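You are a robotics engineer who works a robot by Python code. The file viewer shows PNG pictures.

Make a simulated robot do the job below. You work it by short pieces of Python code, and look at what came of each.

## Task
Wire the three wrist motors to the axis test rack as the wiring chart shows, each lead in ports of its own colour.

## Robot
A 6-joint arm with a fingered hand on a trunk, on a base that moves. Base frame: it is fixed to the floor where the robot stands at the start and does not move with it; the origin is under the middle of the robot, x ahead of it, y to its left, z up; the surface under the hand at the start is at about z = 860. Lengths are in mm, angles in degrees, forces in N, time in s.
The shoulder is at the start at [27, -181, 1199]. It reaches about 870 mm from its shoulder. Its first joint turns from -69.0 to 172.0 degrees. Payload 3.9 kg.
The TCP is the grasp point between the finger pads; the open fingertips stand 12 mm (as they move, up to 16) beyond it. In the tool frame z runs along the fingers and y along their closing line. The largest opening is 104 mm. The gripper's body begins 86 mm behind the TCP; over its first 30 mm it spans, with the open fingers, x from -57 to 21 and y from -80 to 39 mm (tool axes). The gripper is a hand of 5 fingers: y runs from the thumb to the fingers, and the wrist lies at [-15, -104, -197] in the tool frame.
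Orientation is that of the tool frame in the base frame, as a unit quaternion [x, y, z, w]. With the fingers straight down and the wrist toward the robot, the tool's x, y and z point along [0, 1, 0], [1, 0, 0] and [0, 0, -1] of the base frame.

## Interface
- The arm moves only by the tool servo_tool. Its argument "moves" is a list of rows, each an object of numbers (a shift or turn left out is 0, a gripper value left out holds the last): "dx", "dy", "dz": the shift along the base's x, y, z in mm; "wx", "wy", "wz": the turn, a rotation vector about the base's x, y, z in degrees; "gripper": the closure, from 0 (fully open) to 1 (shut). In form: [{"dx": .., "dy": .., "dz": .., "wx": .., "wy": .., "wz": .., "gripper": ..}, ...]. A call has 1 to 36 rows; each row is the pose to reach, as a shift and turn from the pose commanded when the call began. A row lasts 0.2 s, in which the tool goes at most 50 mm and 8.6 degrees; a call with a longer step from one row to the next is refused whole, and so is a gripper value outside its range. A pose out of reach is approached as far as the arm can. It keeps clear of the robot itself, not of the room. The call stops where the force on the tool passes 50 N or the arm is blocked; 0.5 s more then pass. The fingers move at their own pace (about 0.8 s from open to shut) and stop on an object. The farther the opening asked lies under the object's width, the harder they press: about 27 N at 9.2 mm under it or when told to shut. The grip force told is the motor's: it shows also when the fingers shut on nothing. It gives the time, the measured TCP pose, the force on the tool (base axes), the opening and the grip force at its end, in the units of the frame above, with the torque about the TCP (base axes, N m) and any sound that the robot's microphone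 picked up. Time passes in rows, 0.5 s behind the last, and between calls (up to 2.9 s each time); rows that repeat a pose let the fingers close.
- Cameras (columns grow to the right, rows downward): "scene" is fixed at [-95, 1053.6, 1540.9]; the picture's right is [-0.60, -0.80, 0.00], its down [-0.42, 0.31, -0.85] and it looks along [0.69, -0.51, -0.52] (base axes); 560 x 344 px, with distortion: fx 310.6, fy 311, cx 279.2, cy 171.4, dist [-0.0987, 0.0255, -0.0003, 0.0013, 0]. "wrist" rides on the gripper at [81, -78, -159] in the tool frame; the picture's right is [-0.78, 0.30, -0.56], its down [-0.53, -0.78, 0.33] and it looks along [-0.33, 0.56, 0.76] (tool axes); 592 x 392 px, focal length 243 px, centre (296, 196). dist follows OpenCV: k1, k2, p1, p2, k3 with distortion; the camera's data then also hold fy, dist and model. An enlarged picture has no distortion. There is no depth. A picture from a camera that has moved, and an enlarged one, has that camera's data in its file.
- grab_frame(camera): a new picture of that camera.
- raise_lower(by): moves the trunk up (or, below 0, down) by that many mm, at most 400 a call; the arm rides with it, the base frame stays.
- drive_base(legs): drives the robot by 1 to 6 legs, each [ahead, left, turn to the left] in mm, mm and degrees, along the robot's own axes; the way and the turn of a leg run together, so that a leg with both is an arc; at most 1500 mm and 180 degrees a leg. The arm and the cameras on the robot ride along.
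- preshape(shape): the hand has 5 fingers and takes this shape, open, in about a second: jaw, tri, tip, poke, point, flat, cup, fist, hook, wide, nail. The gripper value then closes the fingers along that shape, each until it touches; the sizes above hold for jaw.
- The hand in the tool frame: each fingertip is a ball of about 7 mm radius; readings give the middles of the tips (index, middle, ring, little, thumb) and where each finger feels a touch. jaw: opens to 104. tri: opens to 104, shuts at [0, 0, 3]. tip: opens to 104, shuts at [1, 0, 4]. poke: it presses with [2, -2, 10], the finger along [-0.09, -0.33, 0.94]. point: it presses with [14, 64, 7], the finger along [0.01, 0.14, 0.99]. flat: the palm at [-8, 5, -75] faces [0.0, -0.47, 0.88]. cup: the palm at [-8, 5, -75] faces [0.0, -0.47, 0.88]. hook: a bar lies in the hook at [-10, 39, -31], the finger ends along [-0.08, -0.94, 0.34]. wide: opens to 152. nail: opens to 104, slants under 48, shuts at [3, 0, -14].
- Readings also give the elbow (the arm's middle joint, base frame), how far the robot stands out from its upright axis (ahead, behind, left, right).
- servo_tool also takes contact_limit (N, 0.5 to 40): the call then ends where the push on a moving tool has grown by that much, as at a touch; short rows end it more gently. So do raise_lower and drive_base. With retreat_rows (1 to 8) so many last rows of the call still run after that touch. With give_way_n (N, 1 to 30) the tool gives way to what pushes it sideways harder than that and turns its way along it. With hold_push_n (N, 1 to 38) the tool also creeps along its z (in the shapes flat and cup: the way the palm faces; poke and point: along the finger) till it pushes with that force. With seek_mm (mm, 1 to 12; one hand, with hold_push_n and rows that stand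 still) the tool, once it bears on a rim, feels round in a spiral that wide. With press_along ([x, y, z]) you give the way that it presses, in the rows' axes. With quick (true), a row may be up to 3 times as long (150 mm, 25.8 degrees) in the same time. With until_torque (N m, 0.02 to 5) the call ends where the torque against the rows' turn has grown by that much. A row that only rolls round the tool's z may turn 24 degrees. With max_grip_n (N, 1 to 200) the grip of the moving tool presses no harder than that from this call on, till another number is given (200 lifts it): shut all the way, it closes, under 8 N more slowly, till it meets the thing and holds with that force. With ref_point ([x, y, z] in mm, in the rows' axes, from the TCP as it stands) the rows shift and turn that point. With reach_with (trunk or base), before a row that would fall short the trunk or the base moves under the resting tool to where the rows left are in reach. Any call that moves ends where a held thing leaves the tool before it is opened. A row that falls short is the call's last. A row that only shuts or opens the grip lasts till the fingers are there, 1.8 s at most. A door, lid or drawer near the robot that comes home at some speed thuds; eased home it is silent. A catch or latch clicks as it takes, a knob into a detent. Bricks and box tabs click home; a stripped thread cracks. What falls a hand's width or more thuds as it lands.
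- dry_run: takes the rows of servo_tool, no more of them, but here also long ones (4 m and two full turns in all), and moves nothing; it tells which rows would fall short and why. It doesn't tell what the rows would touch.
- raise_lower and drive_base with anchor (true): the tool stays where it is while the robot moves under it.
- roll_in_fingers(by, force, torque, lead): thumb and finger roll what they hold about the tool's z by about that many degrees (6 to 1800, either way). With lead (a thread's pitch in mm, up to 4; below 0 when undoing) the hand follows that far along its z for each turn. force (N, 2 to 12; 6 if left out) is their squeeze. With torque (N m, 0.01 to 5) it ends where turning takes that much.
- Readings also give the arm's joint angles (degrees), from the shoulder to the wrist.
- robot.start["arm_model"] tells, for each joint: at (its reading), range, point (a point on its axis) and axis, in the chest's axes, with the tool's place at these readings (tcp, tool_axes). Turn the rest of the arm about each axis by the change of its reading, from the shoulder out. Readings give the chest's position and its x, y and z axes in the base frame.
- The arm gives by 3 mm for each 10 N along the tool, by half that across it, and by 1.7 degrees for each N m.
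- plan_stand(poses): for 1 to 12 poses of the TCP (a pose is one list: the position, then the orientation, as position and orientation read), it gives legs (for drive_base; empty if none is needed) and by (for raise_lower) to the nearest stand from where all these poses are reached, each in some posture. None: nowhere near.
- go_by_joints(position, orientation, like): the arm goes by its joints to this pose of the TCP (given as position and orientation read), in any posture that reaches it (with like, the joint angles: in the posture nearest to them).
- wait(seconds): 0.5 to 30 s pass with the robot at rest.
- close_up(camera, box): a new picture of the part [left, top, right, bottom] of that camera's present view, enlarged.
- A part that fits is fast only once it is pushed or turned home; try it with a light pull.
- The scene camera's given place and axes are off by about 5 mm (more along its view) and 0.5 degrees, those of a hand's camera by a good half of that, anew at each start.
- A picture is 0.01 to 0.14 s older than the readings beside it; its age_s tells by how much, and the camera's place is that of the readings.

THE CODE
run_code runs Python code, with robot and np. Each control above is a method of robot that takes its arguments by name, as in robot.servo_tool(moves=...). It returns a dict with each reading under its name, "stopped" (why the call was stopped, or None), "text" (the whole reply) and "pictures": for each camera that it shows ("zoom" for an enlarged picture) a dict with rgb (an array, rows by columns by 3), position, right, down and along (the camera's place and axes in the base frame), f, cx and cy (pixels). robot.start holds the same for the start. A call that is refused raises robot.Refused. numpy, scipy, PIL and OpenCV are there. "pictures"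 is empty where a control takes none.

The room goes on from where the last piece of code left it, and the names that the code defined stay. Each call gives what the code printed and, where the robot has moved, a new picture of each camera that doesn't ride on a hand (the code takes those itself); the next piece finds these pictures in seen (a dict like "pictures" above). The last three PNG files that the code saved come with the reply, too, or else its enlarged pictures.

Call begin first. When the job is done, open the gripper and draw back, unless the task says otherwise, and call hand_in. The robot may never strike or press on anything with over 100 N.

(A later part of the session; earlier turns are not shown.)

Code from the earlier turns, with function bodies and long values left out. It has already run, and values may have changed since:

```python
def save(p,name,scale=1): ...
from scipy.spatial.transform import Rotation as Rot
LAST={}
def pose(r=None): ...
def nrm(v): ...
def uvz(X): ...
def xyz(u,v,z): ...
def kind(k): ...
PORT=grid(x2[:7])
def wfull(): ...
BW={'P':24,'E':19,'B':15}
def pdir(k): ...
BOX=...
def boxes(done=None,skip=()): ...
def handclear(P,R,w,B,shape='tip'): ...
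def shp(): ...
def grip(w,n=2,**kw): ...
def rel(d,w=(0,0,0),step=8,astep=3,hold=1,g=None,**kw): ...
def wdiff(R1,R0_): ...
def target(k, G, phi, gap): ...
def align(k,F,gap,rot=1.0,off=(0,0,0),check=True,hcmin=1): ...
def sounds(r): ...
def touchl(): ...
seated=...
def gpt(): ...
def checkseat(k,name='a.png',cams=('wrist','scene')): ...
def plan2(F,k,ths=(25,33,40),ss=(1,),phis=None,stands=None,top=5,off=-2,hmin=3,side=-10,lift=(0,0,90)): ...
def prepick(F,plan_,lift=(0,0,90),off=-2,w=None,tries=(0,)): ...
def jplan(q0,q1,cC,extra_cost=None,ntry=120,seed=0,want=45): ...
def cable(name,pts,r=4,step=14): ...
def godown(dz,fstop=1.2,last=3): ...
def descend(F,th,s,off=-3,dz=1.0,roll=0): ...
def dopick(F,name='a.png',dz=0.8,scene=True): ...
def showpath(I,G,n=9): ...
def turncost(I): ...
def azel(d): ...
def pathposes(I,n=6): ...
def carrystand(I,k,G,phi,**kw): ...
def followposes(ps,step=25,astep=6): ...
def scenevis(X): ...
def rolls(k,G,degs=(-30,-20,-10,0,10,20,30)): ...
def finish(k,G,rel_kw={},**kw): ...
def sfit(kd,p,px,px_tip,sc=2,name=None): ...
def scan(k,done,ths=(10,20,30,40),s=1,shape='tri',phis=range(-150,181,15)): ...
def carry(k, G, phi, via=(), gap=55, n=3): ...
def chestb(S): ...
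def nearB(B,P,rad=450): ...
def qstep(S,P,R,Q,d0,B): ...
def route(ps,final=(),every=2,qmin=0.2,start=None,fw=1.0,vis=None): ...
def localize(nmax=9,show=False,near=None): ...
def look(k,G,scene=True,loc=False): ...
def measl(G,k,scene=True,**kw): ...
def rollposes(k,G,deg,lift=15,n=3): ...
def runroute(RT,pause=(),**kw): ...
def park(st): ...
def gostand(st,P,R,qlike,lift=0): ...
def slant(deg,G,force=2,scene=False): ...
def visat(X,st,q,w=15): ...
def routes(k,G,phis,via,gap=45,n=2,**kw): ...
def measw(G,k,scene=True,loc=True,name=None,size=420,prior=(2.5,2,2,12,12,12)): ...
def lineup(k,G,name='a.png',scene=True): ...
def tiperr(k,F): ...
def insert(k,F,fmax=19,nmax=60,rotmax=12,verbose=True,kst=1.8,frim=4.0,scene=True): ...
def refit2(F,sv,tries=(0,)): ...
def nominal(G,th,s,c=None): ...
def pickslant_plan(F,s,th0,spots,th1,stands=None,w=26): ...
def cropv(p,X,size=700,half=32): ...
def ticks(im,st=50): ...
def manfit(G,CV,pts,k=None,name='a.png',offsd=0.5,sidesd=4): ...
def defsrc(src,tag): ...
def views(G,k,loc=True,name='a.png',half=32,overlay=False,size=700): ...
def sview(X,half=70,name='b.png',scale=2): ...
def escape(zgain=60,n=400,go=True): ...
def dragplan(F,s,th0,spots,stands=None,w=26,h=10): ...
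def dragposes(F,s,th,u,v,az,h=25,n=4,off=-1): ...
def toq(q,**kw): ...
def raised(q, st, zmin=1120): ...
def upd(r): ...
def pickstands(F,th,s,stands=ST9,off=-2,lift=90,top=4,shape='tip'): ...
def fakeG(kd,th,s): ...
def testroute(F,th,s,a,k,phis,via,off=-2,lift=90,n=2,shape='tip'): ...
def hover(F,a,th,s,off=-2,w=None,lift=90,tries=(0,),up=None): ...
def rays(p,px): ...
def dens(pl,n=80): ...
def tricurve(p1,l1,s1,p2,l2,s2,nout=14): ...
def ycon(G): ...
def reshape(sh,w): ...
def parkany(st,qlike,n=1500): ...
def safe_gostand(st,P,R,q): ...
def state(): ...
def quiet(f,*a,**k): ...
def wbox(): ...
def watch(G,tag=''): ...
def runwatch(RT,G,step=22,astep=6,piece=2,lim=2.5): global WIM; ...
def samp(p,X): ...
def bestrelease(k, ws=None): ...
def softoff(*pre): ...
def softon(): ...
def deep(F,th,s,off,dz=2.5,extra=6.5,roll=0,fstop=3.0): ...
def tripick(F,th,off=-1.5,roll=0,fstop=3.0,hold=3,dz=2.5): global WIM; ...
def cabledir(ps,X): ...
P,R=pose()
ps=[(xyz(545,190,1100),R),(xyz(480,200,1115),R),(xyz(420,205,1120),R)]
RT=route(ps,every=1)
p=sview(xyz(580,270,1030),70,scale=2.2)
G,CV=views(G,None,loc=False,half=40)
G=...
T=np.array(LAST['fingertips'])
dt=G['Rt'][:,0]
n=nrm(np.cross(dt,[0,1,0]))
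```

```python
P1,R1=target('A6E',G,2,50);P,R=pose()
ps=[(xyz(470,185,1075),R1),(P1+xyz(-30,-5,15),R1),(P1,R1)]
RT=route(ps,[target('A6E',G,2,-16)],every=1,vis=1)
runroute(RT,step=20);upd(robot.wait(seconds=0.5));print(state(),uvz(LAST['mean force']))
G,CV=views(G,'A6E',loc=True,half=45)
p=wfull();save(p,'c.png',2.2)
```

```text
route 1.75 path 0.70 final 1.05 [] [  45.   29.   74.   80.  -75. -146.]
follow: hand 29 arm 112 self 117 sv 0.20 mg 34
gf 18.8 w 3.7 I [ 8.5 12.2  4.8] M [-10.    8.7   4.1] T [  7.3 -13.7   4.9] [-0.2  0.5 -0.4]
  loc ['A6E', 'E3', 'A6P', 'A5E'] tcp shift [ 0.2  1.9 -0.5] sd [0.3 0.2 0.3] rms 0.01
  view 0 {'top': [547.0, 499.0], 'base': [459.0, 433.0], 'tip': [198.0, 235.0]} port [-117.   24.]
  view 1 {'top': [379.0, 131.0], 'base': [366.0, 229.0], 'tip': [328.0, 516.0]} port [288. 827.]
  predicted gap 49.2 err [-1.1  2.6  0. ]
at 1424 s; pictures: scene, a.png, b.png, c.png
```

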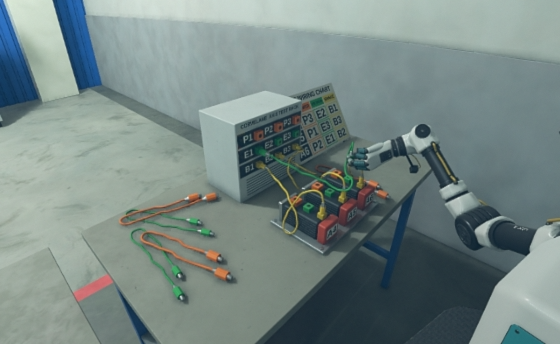

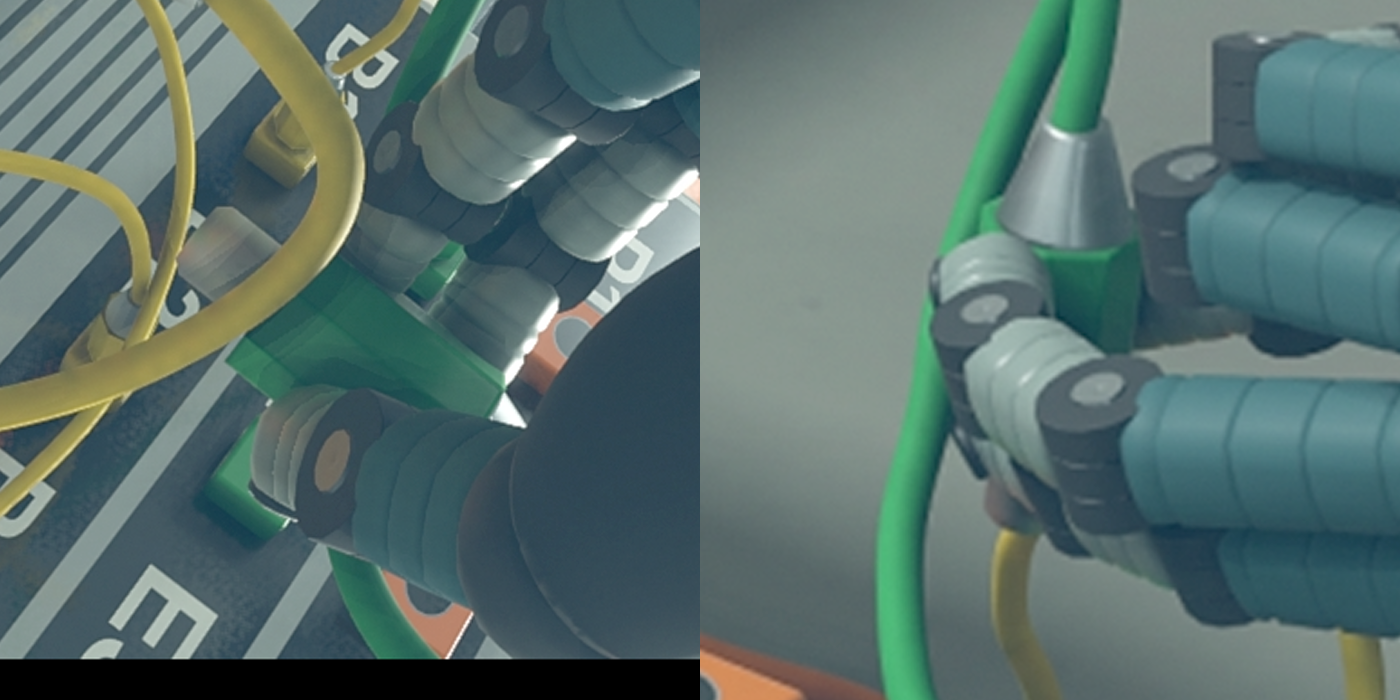

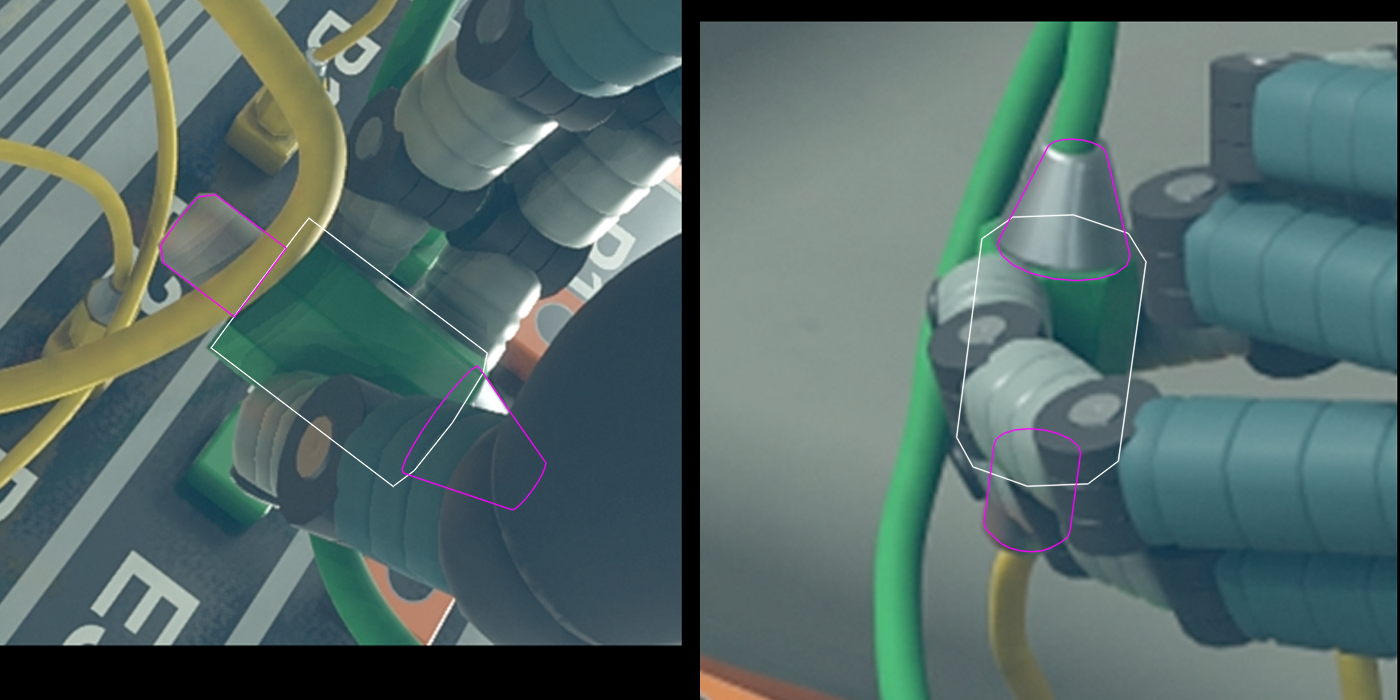

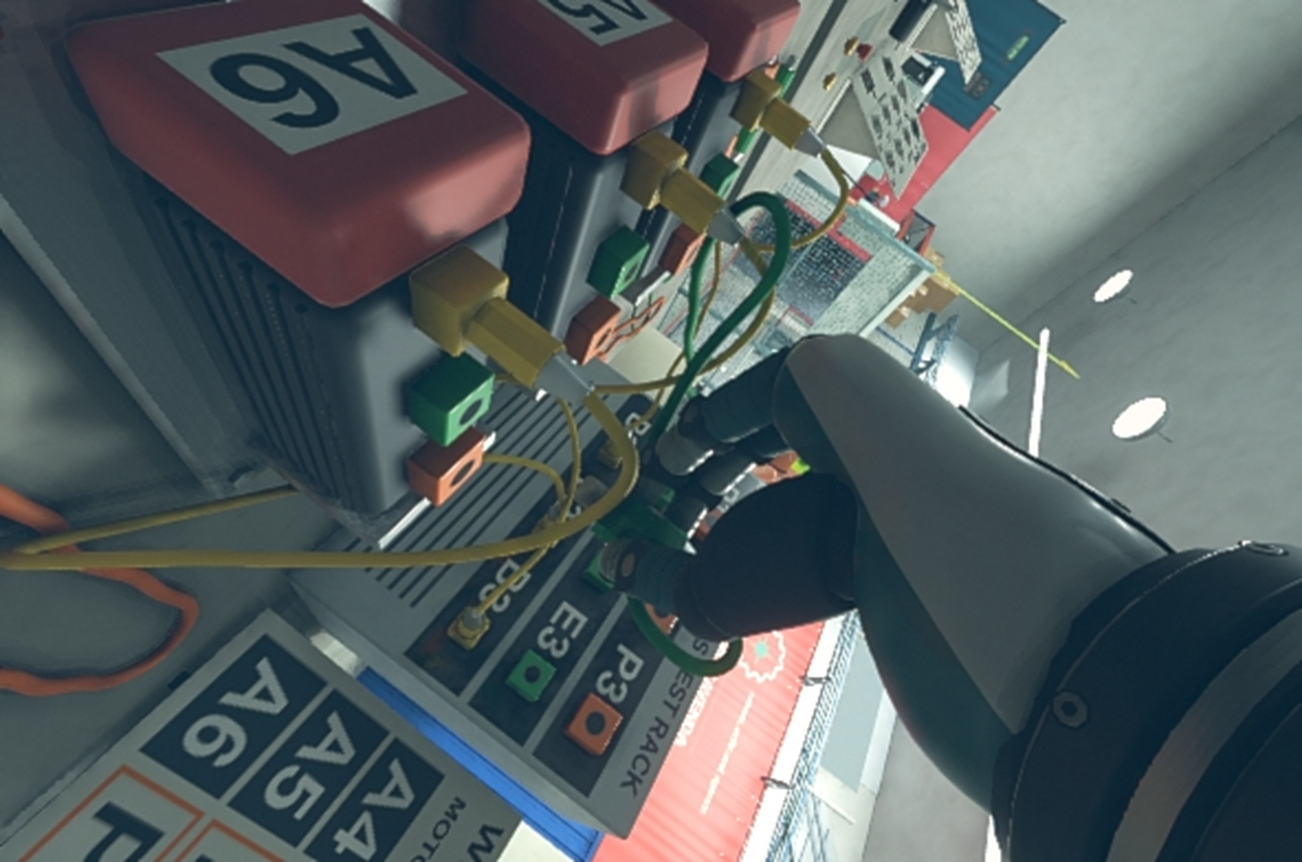

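```python
align('A6E',G,8);print(state(),uvz(LAST['mean force']))
G,CV=views(G,'A6E',loc=True,half=45)
```

```text
align turn 0.2 shift [  1.   -2.6 -41.2] | home: hand (9.4, 'plugA6B', 21) arm 69 mg 26 sv 0.29
gf 18.7 w 3.7 I [ 8.5 12.2  4.8] M [-10.    8.7   4.1] T [  7.3 -13.7   4.9] [0.3 0.5 0.6]
  loc ['P3'] tcp shift [-0.1  0.9 -0.8] sd [0.9 1.3 1.5] rms 0.01
  view 0 {'top': [547.0, 499.0], 'base': [459.0, 433.0], 'tip': [198.0, 235.0]} port [161. 200.]
  view 1 {'top': [379.0, 135.0], 'base': [366.0, 232.0], 'tip': [328.0, 513.0]} port [321. 558.]
  predicted gap 6.6 err [ 0.2 -0.6  0. ]
at 1426 s; pictures: scene, a.png, b.png
```

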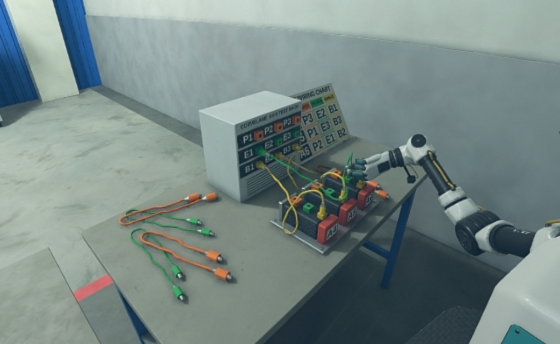

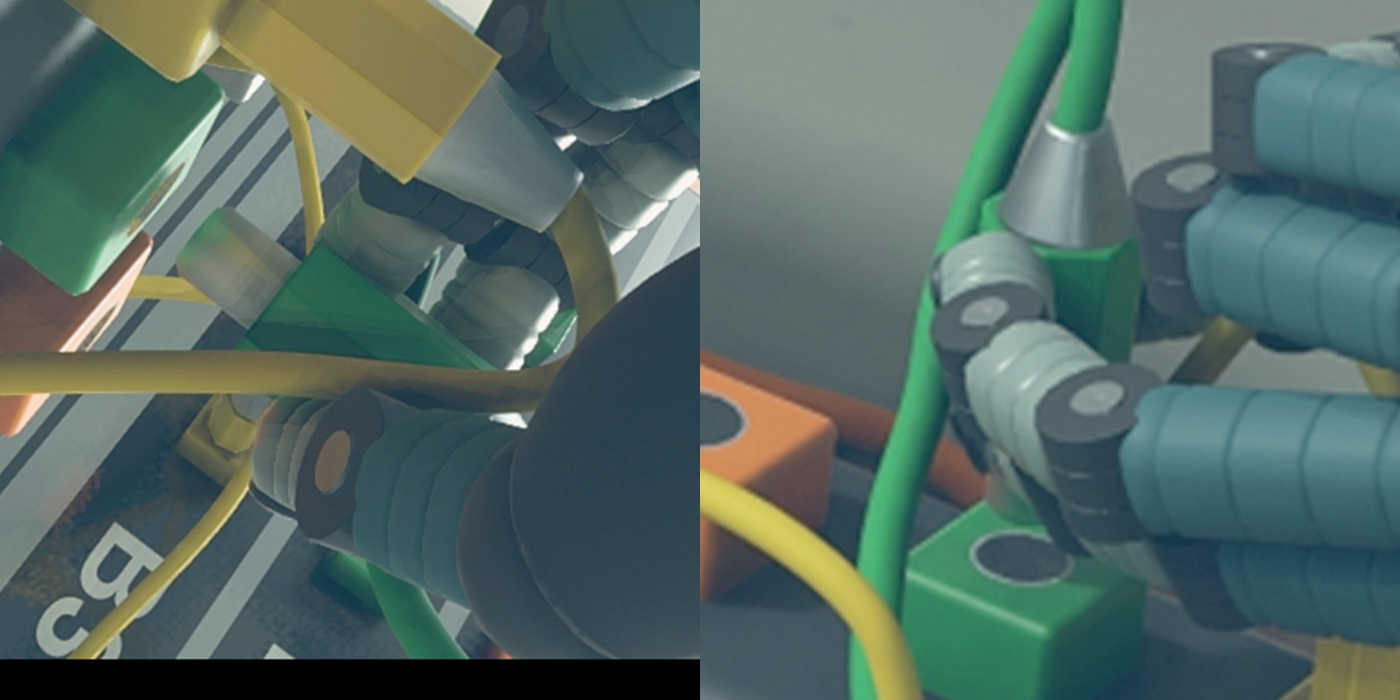

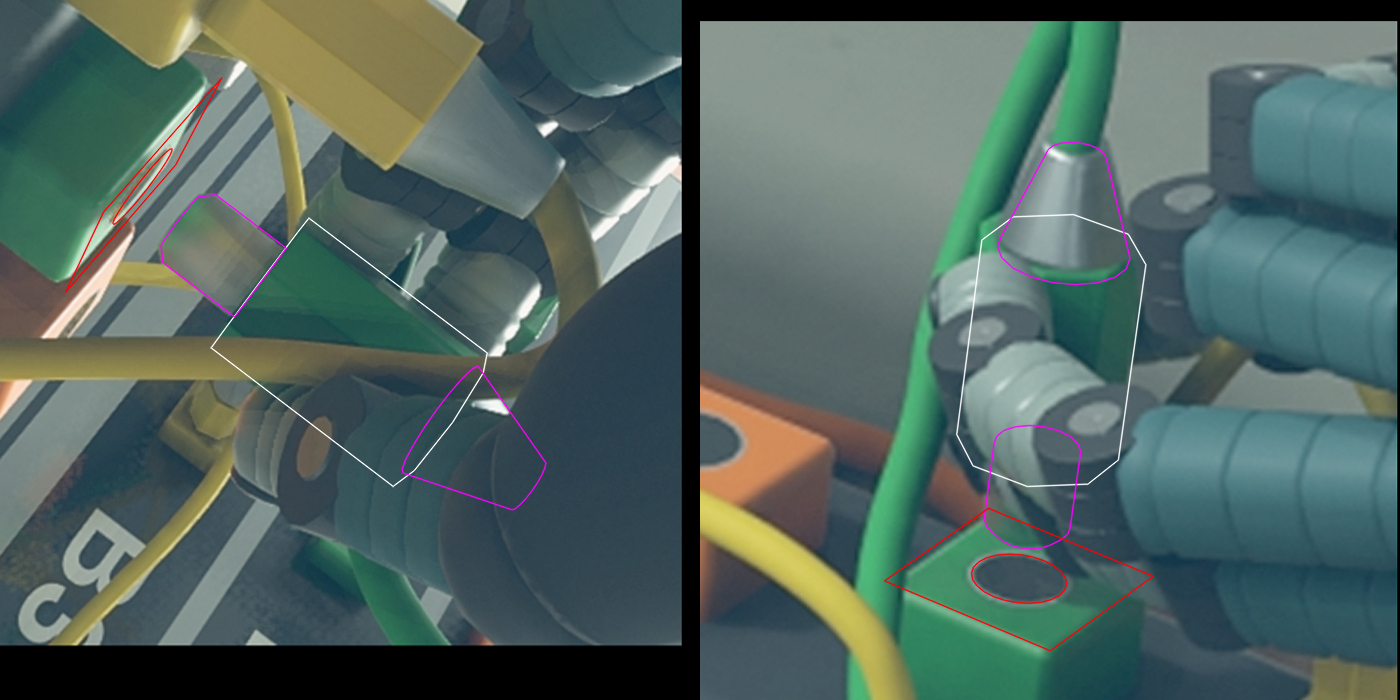

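```python
ok=insert('A6E',G,remeasure=False,fmax=22,rotmax=10);print(ok,state())
ims=checkseat('A6E')
```

```text
fingers slipping
  -0.5 in -0.6 F [0.3 0.1 0.1] M [-23.  12.  18.] rot [0. 0. 0.] gf 19 th 7  
   1.0 in 0.9 F [0.1 0.1 0.2] M [-10. -38.  -2.] rot [0. 0. 0.] gf 19 th 7  
   2.5 in 2.6 F [-0.1 -0.2 -0.1] M [-13. -56. -42.] rot [0. 0. 0.] gf 19 th 7  
   4.0 in 2.9 F [-0.3 -0.5  1.9] M [140. -78. -30.] rot [0. 0. 0.] gf 27 th 7  
   5.1 in 3.2 F [-0.5  5.9  3.4] M [ -9. -55. -23.] rot [0. 0. 0.] gf 27 th 7  
  NO SNAP after 5 steps; moved [-0.4  3.3 -4.8] F [-0.5  5.9  3.4]
False gf 27.3 w 1.6 I [12.7 10.   5.3] M [-9.8  8.1  4.5] T [  6.8 -16.1   3.8]
at 1433 s; pictures: scene, a.png
```

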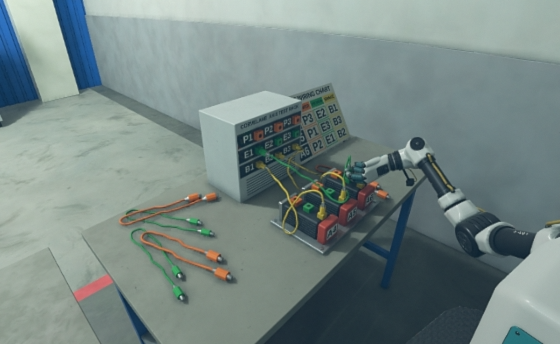

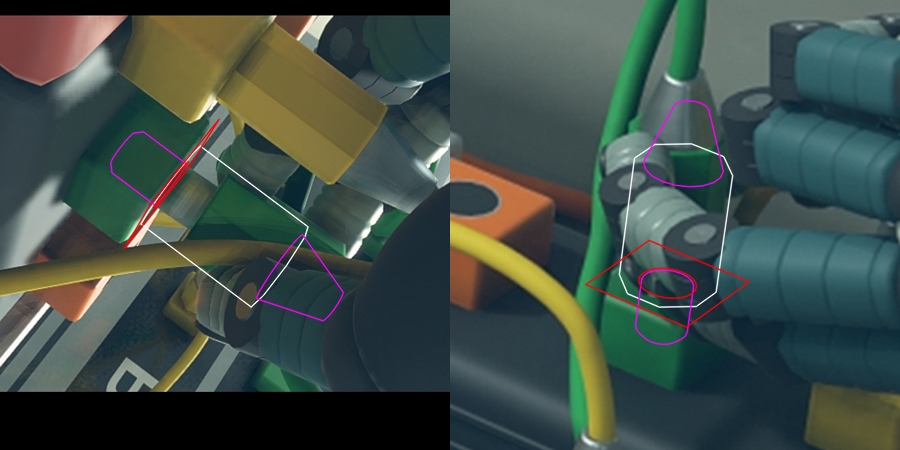

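```python
print(touchl(),LAST['wrist_torque'])
G2,CV=views(G,'A6E',loc=False,half=40)
```

```text
['touch: [[13.6, 9.1, 5.2], [-9.5, 5.8, 4.4], -, -, [5.1, -10.9, 4.1]]'] [0.21, 0.02, 0.01]
  view 0 {'top': [571.0, 518.0], 'base': [473.0, 443.0], 'tip': [179.0, 221.0]} port [186. 256.]
  view 1 {'top': [384.0, 109.0], 'base': [369.0, 217.0], 'tip': [324.0, 532.0]} port [343. 500.]
  predicted gap -3.1 err [0.1 3.1 0. ]
at 1433 s; pictures: a.png, b.png
```

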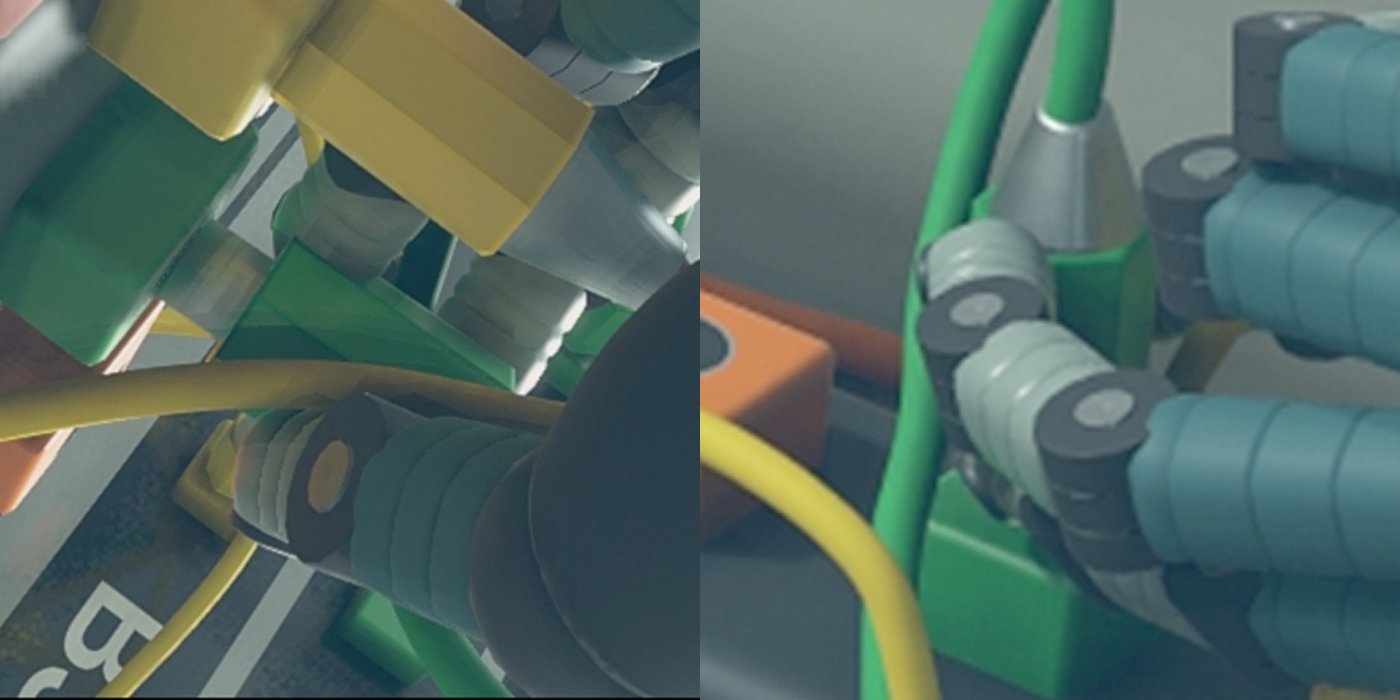

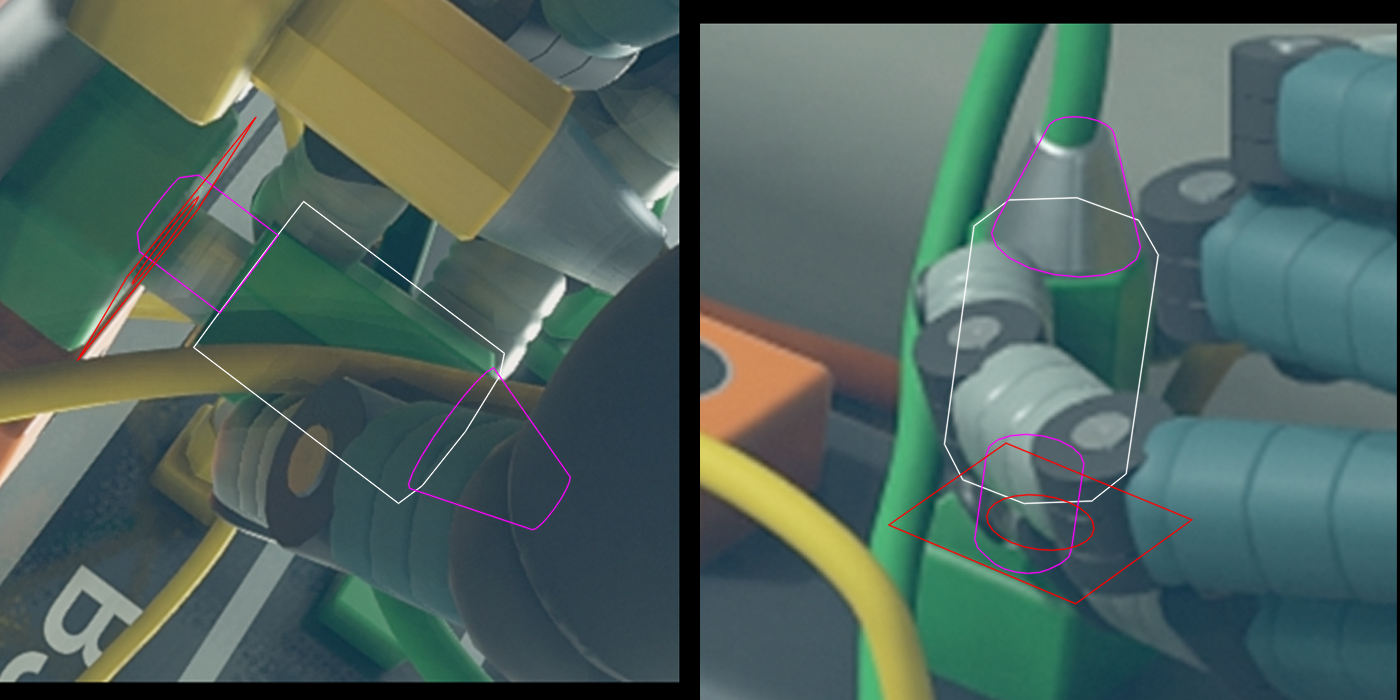

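```python
def press(k,din,F0=np.zeros(3),T0=np.zeros(3),fmax=22,nmax=30,rotmax=10,kst=1.8,slip=8,gain=0.4):
    d=pdir(k);r=upd(robot.wait(seconds=0.5));Fm=np.array(r['mean force'])-F0;M=np.zeros(3);wsum=np.zeros(3);p0=pose()[0];H=PORT[k]+d*3;T00=np.array(LAST['fingertips']);hi=0;snap=False;depth=din-Fm@d/kst
    for i in range(nmax):
        fa=-Fm@d;lat=Fm+d*fa;ln=np.linalg.norm(lat);P,R=pose()
        s=1.2 if fa<fmax-3 else (0.4 if fa<fmax else -0.4)
        if ln>2: s=min(s,0.4)
        if ln>4: s=min(s,0)
        mvl=lat*gain*(ln>0.5);mvl*=min(1,1.2/(np.linalg.norm(mvl)+1e-9))
        Ml=M-d*(M@d);mn=np.linalg.norm(Ml);w=Ml/(mn+1e-9)*min(2.0,max(0,mn-25)*0.04)*(fa>2.5)*(ln<3)
        if np.linalg.norm(wsum+w)>rotmax: w*=0
        Rr=Rot.from_rotvec(np.radians(w)).as_matrix();dp=H+Rr@(P-H)-P+d*s+mvl
        if np.linalg.norm(w)>0 and handclear(P+dp+d*6,Rr@R,max(LAST['grip_width'],BW[kind(k)]-7)+3,boxes(skip=(k,)+tuple(n for n in BOX if n[0]=='C')),shp())[0]<2: w*=0;dp=d*s+mvl
        wsum+=w;r=rel(dp,w,step=3,astep=3,hold=2);depth+=s;snd=sounds(r);Ts=[r['wrist_torque']];Fs=[r['mean force']]
        if not snd: r=upd(robot.wait(seconds=0.5));Ts.append(r['wrist_torque']);Fs.append(r['mean force']);snd=sounds(r)
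        Fm=np.mean(Fs,0)-F0;M=np.mean(Ts,0)*1000-T0-np.cross(H-pose()[0],Fm);fa=-Fm@d;T=np.array(r['fingertips'])
        print('  %4.1f in %.1f F %s M %s rot %s gf %.0f x %s %s %s'%(depth,depth-fa/kst,uvz(Fm),uvz(M).round(),uvz(wsum).round(),r['grasp_force'],T[[0,1,4],0],r['stopped'] or '',snd or ''))
        if snd: snap=any('snap' in x or 'click' in x for x in snd);break
        if r['stopped']: break
        if abs((T[4,0]-T[0,0])-(T00[4,0]-T00[0,0]))>slip: print('  fingers slipping');break
        hi+=(fa>fmax-3)
        if hi>=5 or depth-fa/kst>17: break
    print('  snap' if snap else '  NO SNAP',uvz(pose()[0]-p0));return snap
upd(robot.servo_tool(moves=[{'gripper':1}]*2,max_grip_n=20))
ok=press('A6E',3.0);print(state());ims=checkseat('A6E')
```

```text
5.7 in 3.7 F [-0.3  2.5  3.7] M [ 3. 19. 23.] rot [0. 0. 0.] gf 20 x [  9.1 -11.    7.3]  
   6.1 in 3.8 F [-0.5  0.9  4.1] M [-7.  5. 31.] rot [0. 0. 0.] gf 20 x [  8.6 -10.9   7. ]  
   7.3 in 5.1 F [0.2 0.8 4. ] M [-26.  18.   1.] rot [0. 0. 0.] gf 20 x [  8.6 -10.9   5.5]  
   8.5 in 6.1 F [0.  0.2 4.2] M [18.  6.  4.] rot [-0.  0.  0.] gf 20 x [  8.6 -10.9   5.5]  
   9.7 in 7.3 F [0.3 0.4 4.4] M [26.  6. 12.] rot [-0.  0.  0.] gf 20 x [  8.6 -10.9   5.5]  
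  10.9 in 7.6 F [0.  0.4 6. ] M [  9.  23. -13.] rot [-0.  0.  0.] gf 20 x [  8.6 -10.9   5.2]  
  12.1 in 8.2 F [-0.4  0.7  6.9] M [42. 17. 31.] rot [-0.  0.  0.] gf 20 x [  8.6 -10.9   5.2]  
  13.3 in 8.6 F [-0.4  1.5  8.5] M [ 8.  5. 29.] rot [1. 0. 0.] gf 20 x [  8.6 -10.9   5.2]  
  14.5 in 9.6 F [-0.5  0.6  8.8] M [21.  1. -2.] rot [1. 0. 0.] gf 20 x [  8.4 -10.9   5.2]  
  15.7 in 10.1 F [-0.6  0.1 10. ] M [  7.  34. -30.] rot [1. 0. 0.] gf 21 x [  8.4 -10.9   5.4]  
  16.9 in 10.5 F [-0.8 -0.1 11.6] M [50. -0.  3.] rot [1. 1. 0.] gf 20 x [  8.4 -10.9   3.7]  
  18.1 in 10.7 F [ 0.1  1.  13.4] M [ 40.  30. -11.] rot [2. 1. 0.] gf 20 x [  8.4 -10.9   3.4]  
  19.3 in 11.9 F [-0.4  0.4 13.3] M [ 34. -30. -25.] rot [2. 1. 0.] gf 20 x [  8.7 -10.9   3.4]  
  20.5 in 12.7 F [-0.5  0.1 14. ] M [68. 57. 11.] rot [3. 1. 0.] gf 20 x [  8.7 -10.9   2.5]  
  21.7 in 13.0 F [-0.8  1.3 15.6] M [62. 22. -0.] rot [5. 2. 0.] gf 19 x [  8.7 -10.9   2.5]  
  22.9 in 13.8 F [-0.9  1.8 16.3] M [  9.  11. -16.] rot [6. 3. 0.] gf 20 x [  8.7 -11.1   0.7]  
  23.3 in 14.3 F [-0.9  0.6 16.2] M [45.  2. 15.] rot [6. 3. 0.] gf 20 x [  8.7 -11.1   0.7]  
  24.5 in 14.8 F [-0.4  0.7 17.5] M [ 23.  80. -17.] rot [7. 3. 0.] gf 20 x [  8.7 -11.1   0.2]  
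  25.7 in 16.0 F [-1.   0.2 17.5] M [ 42.  16. -18.] rot [8. 5. 0.] gf 20 x [  8.7 -11.1  -0.3]  
  26.9 in 16.5 F [-1.7  1.6 18.6] M [86. 78. 21.] rot [8. 5. 0.] gf 20 x [  9.3 -12.5  -1.3]  
  fingers slipping
  NO SNAP [ -1.4   2.7 -11.1]
gf 20.1 w 1.3 I [9.3 7.1 5.3] M [-12.5   8.5   4.8] T [ -1.3 -16.8   5. ]
at 1459 s; pictures: scene, a.png
```

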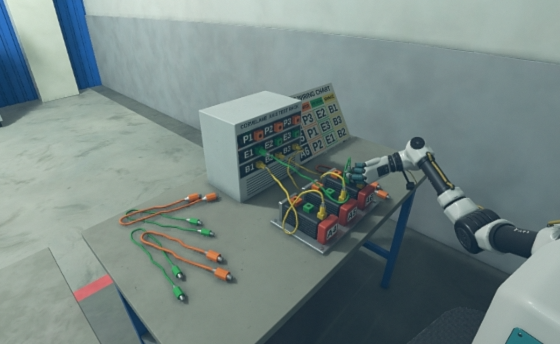

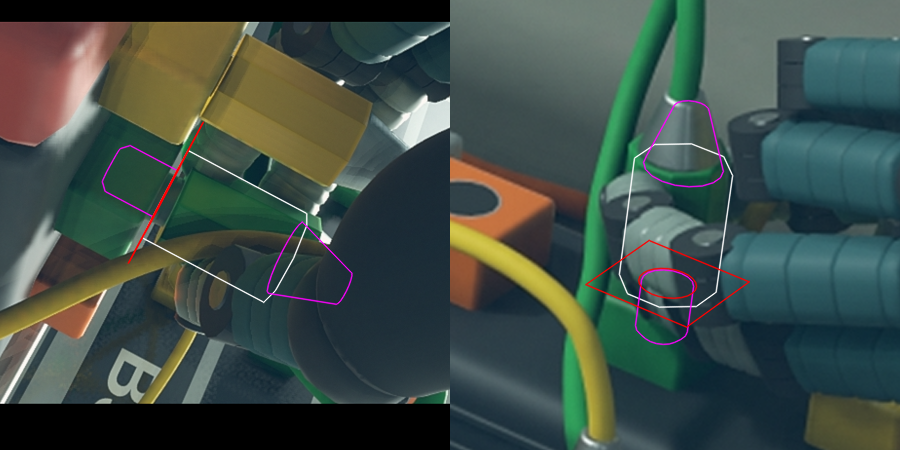

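```python
print(touchl())
def unload(k,f=1.5):
    d=pdir(k)
    for i in range(12):
        Fm=np.array(LAST['mean force']);fa=-Fm@d;lat=Fm+d*fa
        if abs(fa)<f and np.linalg.norm(lat)<f: break
        rel(-d*np.clip(fa*0.4,-1.5,2.5)+lat*0.3,hold=2)
    print('  unloaded',uvz(LAST['mean force']),state())
unload('A6E')
Gs=dict(G,**seated('A6E'));P,R=pose();Gs['ct']=R.T@(Gs['c']-P);Gs['Rt']=R.T@Gs['R'];print(Gs['ct'],Gs['Rt'][:,0])
G2,CV=views(Gs,'A6E',loc=False,half=36)
```

```text
['touch: [[9.6, 6.4, 6.7], [-11.1, 6.0, 4.6], -, -, [0.1, -12.7, 4.6]]']
  unloaded [ 0.1  0.5 -0.9] gf 20.3 w 0.2 I [10.4  7.3  4.1] M [-4.9  9.8  4.6] T [  1.7 -18.4   5.3]
[ 5.5 -2.9  8.8] [0.9 0.1 0.4]
  view 0 {'top': [623.0, 492.0], 'base': [501.0, 429.0], 'tip': [139.0, 240.0]} port [241. 312.]
  view 1 {'top': [386.0, 84.0], 'base': [370.0, 203.0], 'tip': [323.0, 552.0]} port [322. 437.]
  predicted gap -12.7 err [-2.3  0.8  0. ]
at 1465 s; pictures: scene, a.png, b.png
```

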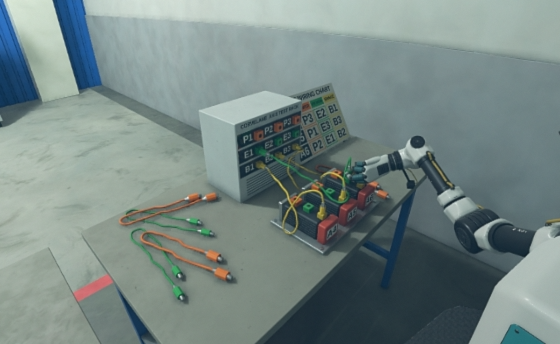

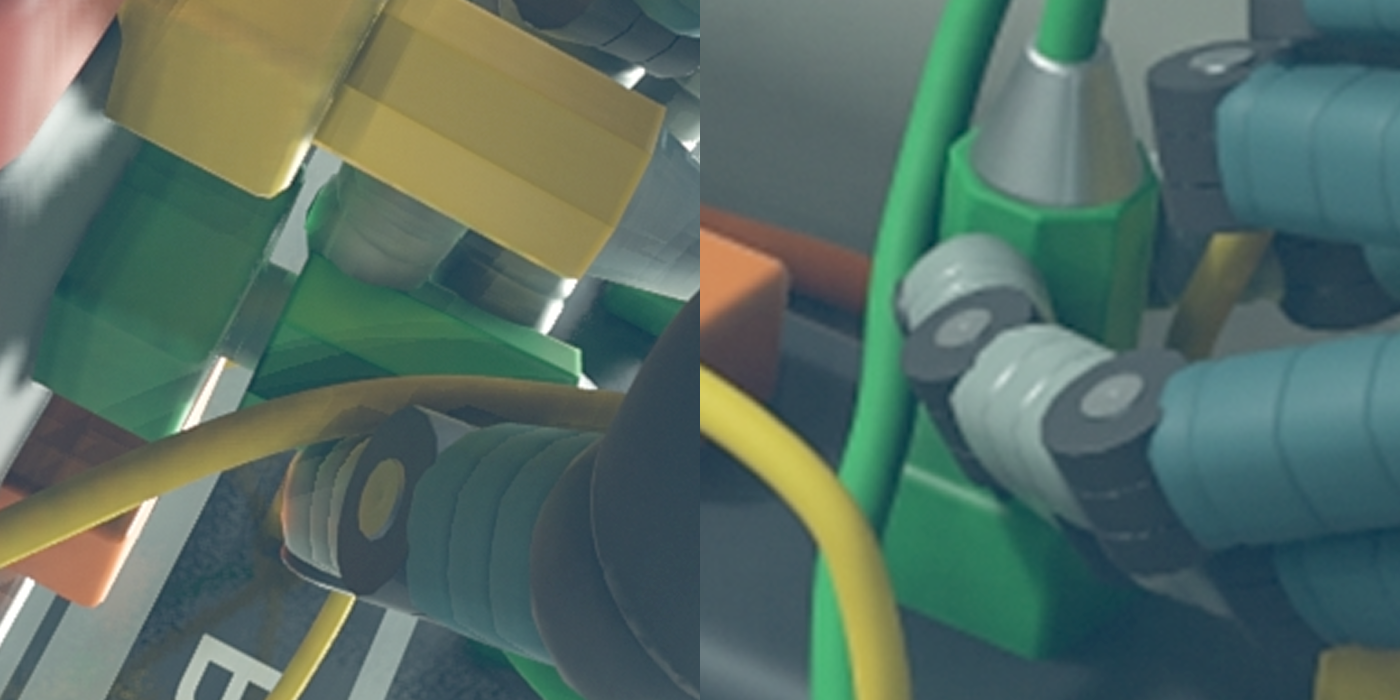

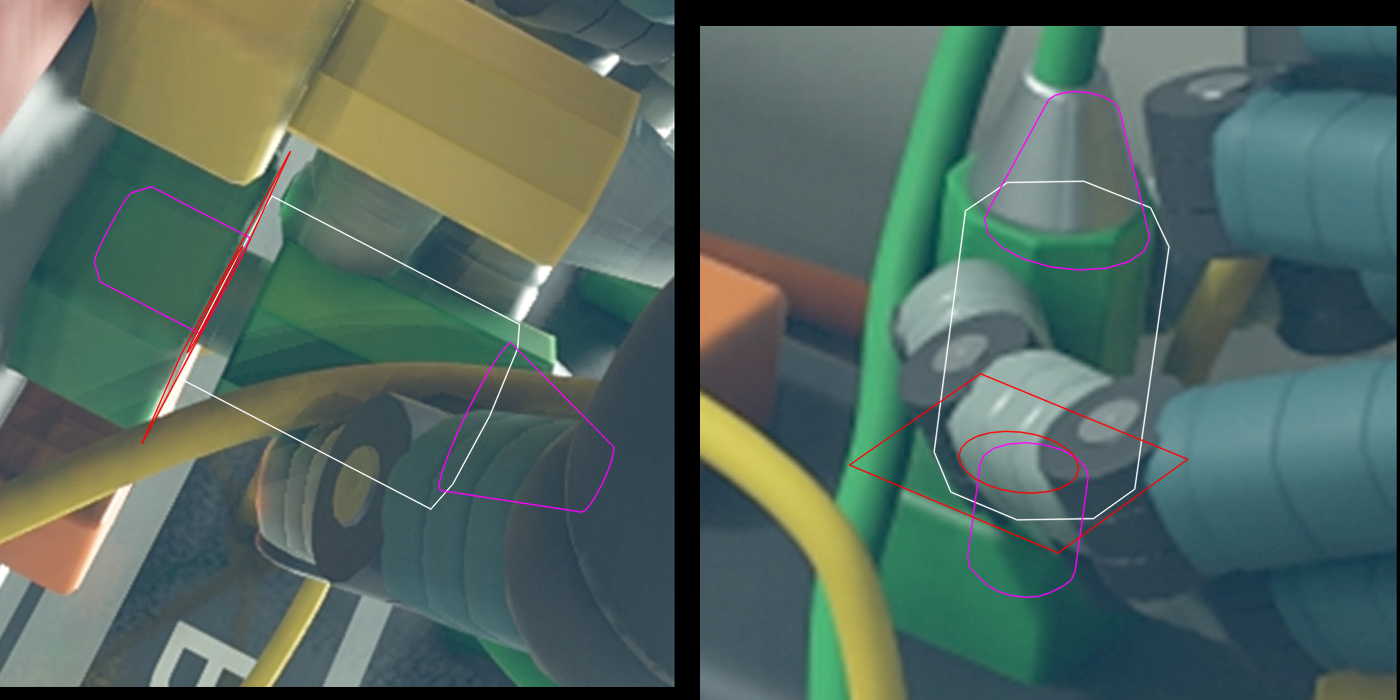

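```python
Gn=nominal(G,18,1,c=np.array([3.2,-0.5,4.6]));P1,R1=target('A6E',Gn,0,-8.7);P,R=pose();Pm=(P+G2['Pc'])/2
d=P1-Pm;w=wdiff(R1,R);print(uvz(d),uvz(w),handclear(P1,R1,28,boxes(skip=('A6E',)),'tri'),handclear(P,R,28,boxes(skip=('A6E',)),'tri'))
grip(27,3,max_grip_n=200);print(state(),uvz(LAST['mean force']))
rel(d,w,step=3,astep=2,hold=2);print(uvz(LAST['mean force']))
G2,CV=views(Gn,'A6E',loc=False,half=36)
```

```text
[ 4.2 -3.3  0.7] [ 5.9 -2.5 -2.5] (13.7, 'plugA6B', 21) (12.5, 'plugA6B', 21)
gf 0.0 w 28.5 I [ 8.8 21.4  3.7] M [-8.9 21.5  4.4] T [  0.1 -22.    2.7] [-0.8 -1.1 -0.1]
[-0.7  0.2  1.7]
  view 0 {'top': [626.0, 468.0], 'base': [504.0, 416.0], 'tip': [130.0, 256.0]} port [218. 293.]
  view 1 {'top': [386.0, 84.0], 'base': [370.0, 203.0], 'tip': [323.0, 552.0]} port [323. 470.]
  predicted gap -9.8 err [-1.  -0.5  0. ]
at 1468 s; pictures: scene, a.png, b.png
```

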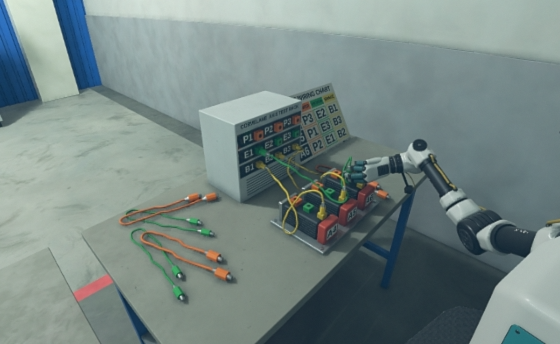

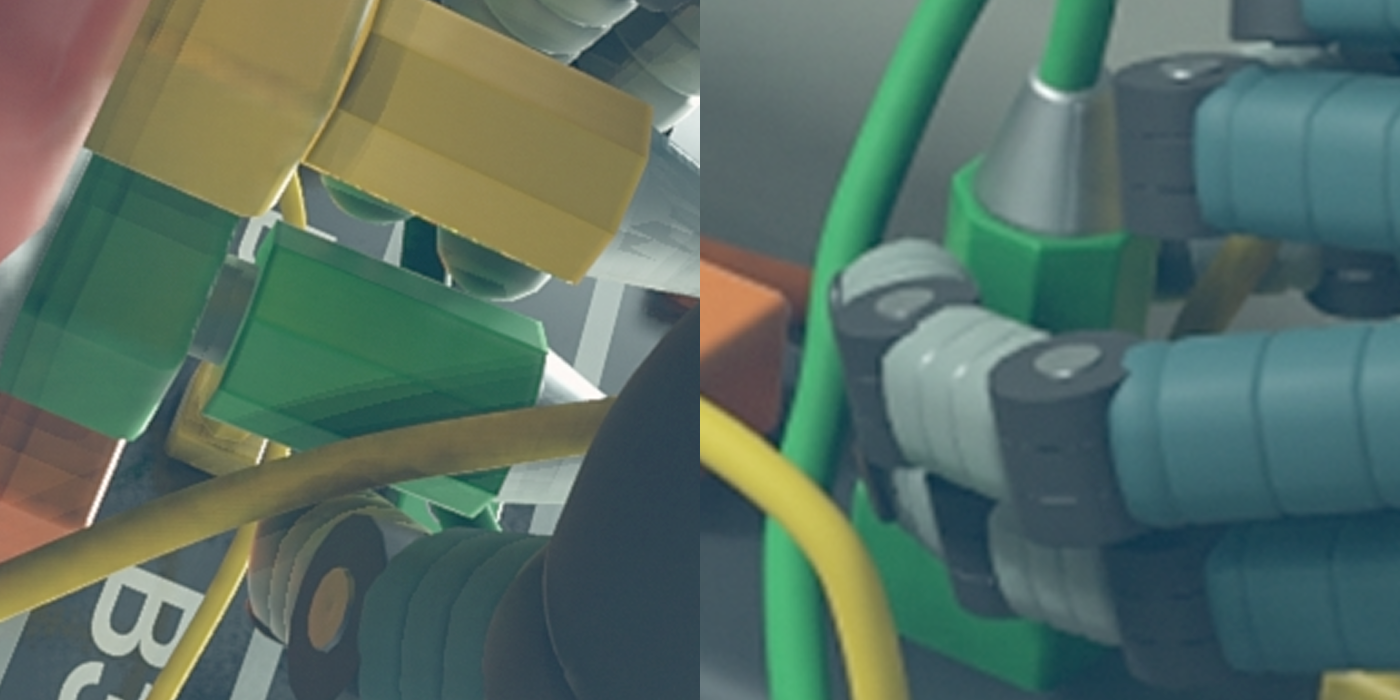

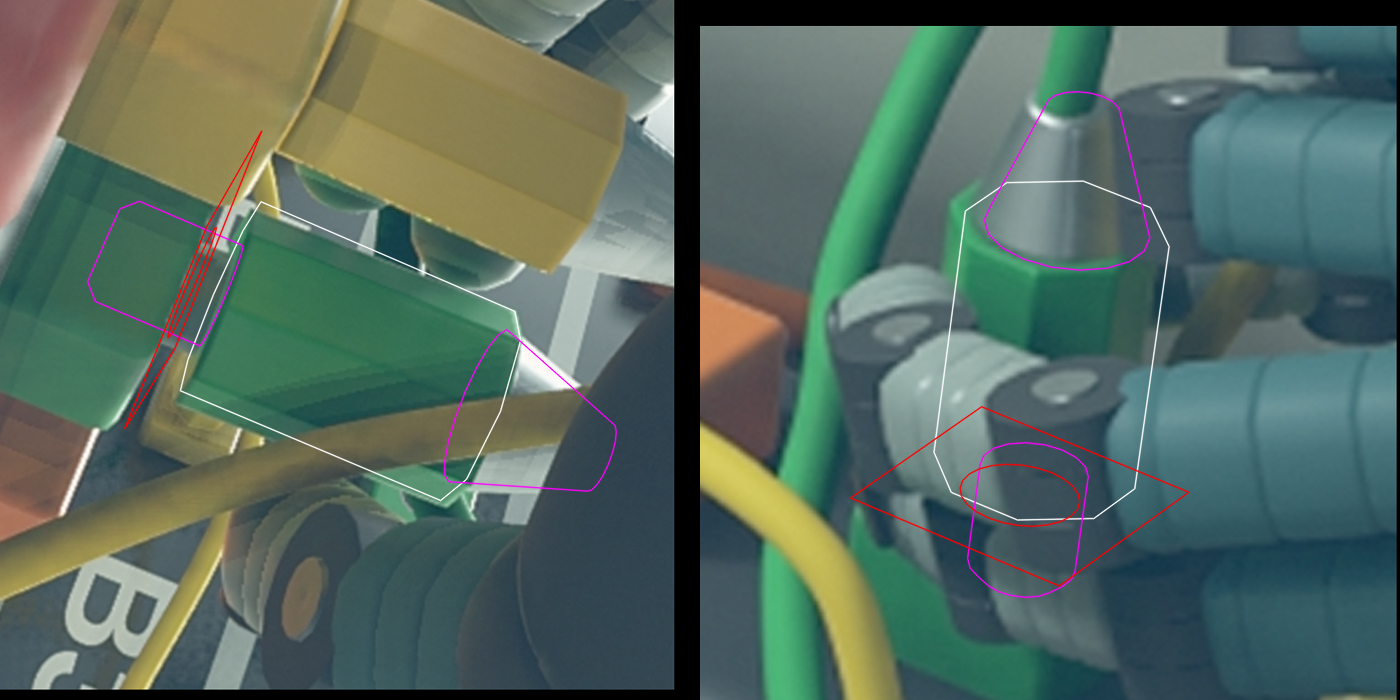

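```python
rel(xyz(0.7,0,2),hold=3);F0=np.array(LAST['mean force']);T0=np.array(LAST['wrist_torque'])*1000;print(F0,T0)
upd(robot.servo_tool(moves=[{'gripper':1}]*4,max_grip_n=200));upd(robot.wait(seconds=1));print(state(),uvz(LAST['mean force']),touchl())
ok=press('A6E',8.7,F0=F0*0.7,fmax=21,rotmax=6);print(state());ims=checkseat('A6E')
```

```text
[-1.3 -0.3  1.1] [ 10. -10.  10.]
gf 27.5 w 10.3 I [10.3 12.5  4. ] M [-13.2  12.    4.1] T [  1.5 -16.2   3.9] [0.9 0.2 3.8] ['touch: [[11.0, 8.3, 4.5], [-10.5, 8.5, 1.4], -, -, [1.0, -10.5, 2.8]]']
  11.7 in 9.2 F [0.  0.2 4.6] M [ 36. 156.  -6.] rot [0. 0. 0.] gf 27 x [ 10.3 -13.2   1.5]  
  12.9 in 9.8 F [-1.5  1.4  5.6] M [-37.  18.  -6.] rot [0. 2. 0.] gf 27 x [ 10.3 -13.2   1.5]  
  13.3 in 9.8 F [-0.7  0.7  6.4] M [  9.  44. -40.] rot [-0.  2.  0.] gf 27 x [ 10.3 -13.2   0.3]  
  14.5 in 10.6 F [ 0.1 -0.3  7. ] M [  7.  36. -40.] rot [0. 3. 0.] gf 27 x [ 10.3 -13.2   0.3]  
  15.7 in 11.4 F [-0.5 -0.2  7.7] M [ 59.   1. -45.] rot [0. 3. 0.] gf 27 x [ 10.3 -13.2   0.3]  
  16.9 in 11.9 F [-0.3  1.   9. ] M [-16.  16. -60.] rot [1. 3. 0.] gf 27 x [ 11.  -13.2  -0.9]  
  18.1 in 12.3 F [ 0.5  1.2 10.5] M [-12.  88. -37.] rot [1. 3. 0.] gf 27 x [ 11.  -13.2  -0.9]  
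  19.3 in 12.8 F [-0.7 -0.3 11.8] M [ 75.  37. -38.] rot [1. 5. 0.] gf 27 x [ 11.3 -13.2  -2.2]  
  20.5 in 13.7 F [-0.5 -0.7 12.2] M [ 54.  32. -28.] rot [1. 5. 0.] gf 26 x [ 11.3 -13.2  -2.2]  
  21.7 in 14.3 F [-0.3 -0.5 13.3] M [ 45.  67. -35.] rot [1. 5. 0.] gf 27 x [ 11.3 -13.2  -2.2]  
  22.9 in 14.8 F [-1.2  0.5 14.6] M [ 50. 102. -60.] rot [1. 5. 0.] gf 27 x [ 11.3 -13.2  -3.1]  
  24.1 in 14.9 F [ 0.7  0.6 16.5] M [ 81. 164. -47.] rot [1. 5. 0.] gf 27 x [ 11.3 -13.2  -2.7]  
  25.3 in 15.6 F [-0.7  0.8 17.5] M [ 60. 162. -61.] rot [1. 5. 0.] gf 27 x [ 11.3 -13.2  -3.6]  
  26.5 in 16.6 F [-0.3 -0.1 17.8] M [133. 190. -25.] rot [1. 5. 0.] gf 27 x [ 11.3 -13.2  -3.5]  
  27.7 in 17.8 F [-0.2 -1.  17.9] M [149. 228. -28.] rot [1. 5. 0.] gf 27 x [ 11.3 -13.2  -3.5]  
  NO SNAP [ 0.9  1.2 -5.8]
gf 27.3 w 10.1 I [11.3 11.4  3.7] M [-13.2  12.    4.1] T [ -3.5 -15.1   2.2]
at 1490 s; pictures: scene, a.png
```

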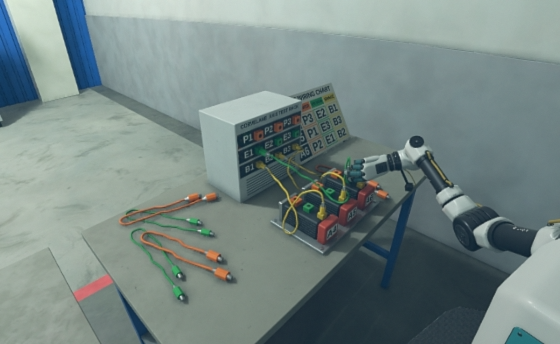

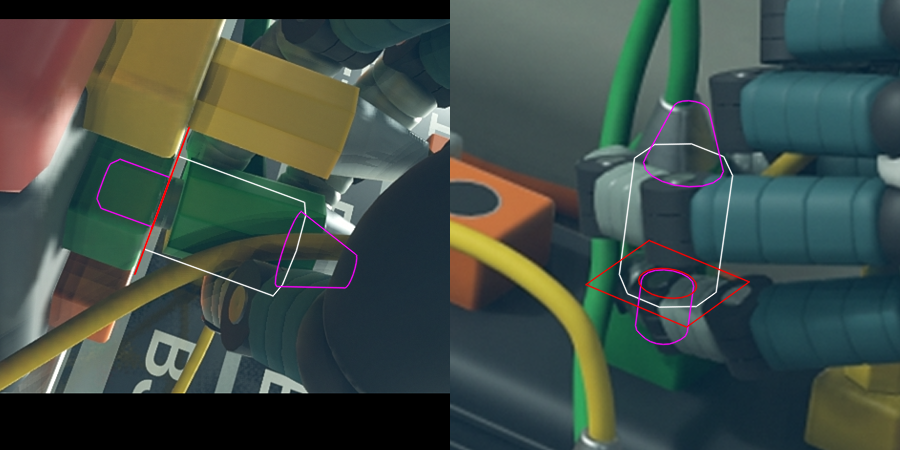

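```python
zl=pose()[0][2];print(touchl());unload('A6E');z1=pose()[0][2]
grip(28,3,max_grip_n=200);upd(robot.wait(seconds=0.5));print(zl,z1,pose()[0][2])
def ftm(n=3):
    Fs=[];Ts=[]
    for i in range(n): r=upd(robot.wait(seconds=0.5));Fs.append(r['mean force']);Ts.append(r['wrist_torque'])
    return uvz(np.mean(Fs,0)),uvz(np.mean(Ts,0)*1000).round()
print(ftm())
for i in range(3):
    rel([0,0,-1.5],hold=2);f=ftm(2);print(pose()[0][2],f,touchl())
    if f[0][2]>6: break
G2,CV=views(Gn,'A6E',loc=False,half=50);p=wfull();save(p,'c.png',2.2)
```

```text
['touch: [[10.0, 7.7, 3.7], [-11.9, 8.0, 1.9], -, -, [-3.7, -11.7, 2.2]]']
  unloaded [0.4 0.5 0.8] gf 27.0 w 9.9 I [10.4 11.1  3.7] M [-12.9  10.9   3.7] T [ -3.2 -16.6   3.3]
977.6 978.3 980.5
(array([ 0.4, -0.7,  0.8]), array([-4., 14.,  0.]))
979.2 (array([ 0.8, -0.6,  1.8]), array([ 7., 65.,  0.])) []
976.3 (array([ 0.9, -0.9,  2.4]), array([ 3., 76., 20.])) []
976.1 (array([ 1.4, -0.8,  3.1]), array([ 3., 71., 10.])) []
  view 0 {'top': [549.0, 435.0], 'base': [461.0, 397.0], 'tip': [192.0, 282.0]} port [271. 327.]
  view 1 {'top': [360.0, 151.0], 'base': [356.0, 240.0], 'tip': [342.0, 502.0]} port [351. 419.]
  predicted gap -12.6 err [-1.3  1.8  0. ]
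at 1506 s; pictures: scene, a.png, b.png, c.png
```

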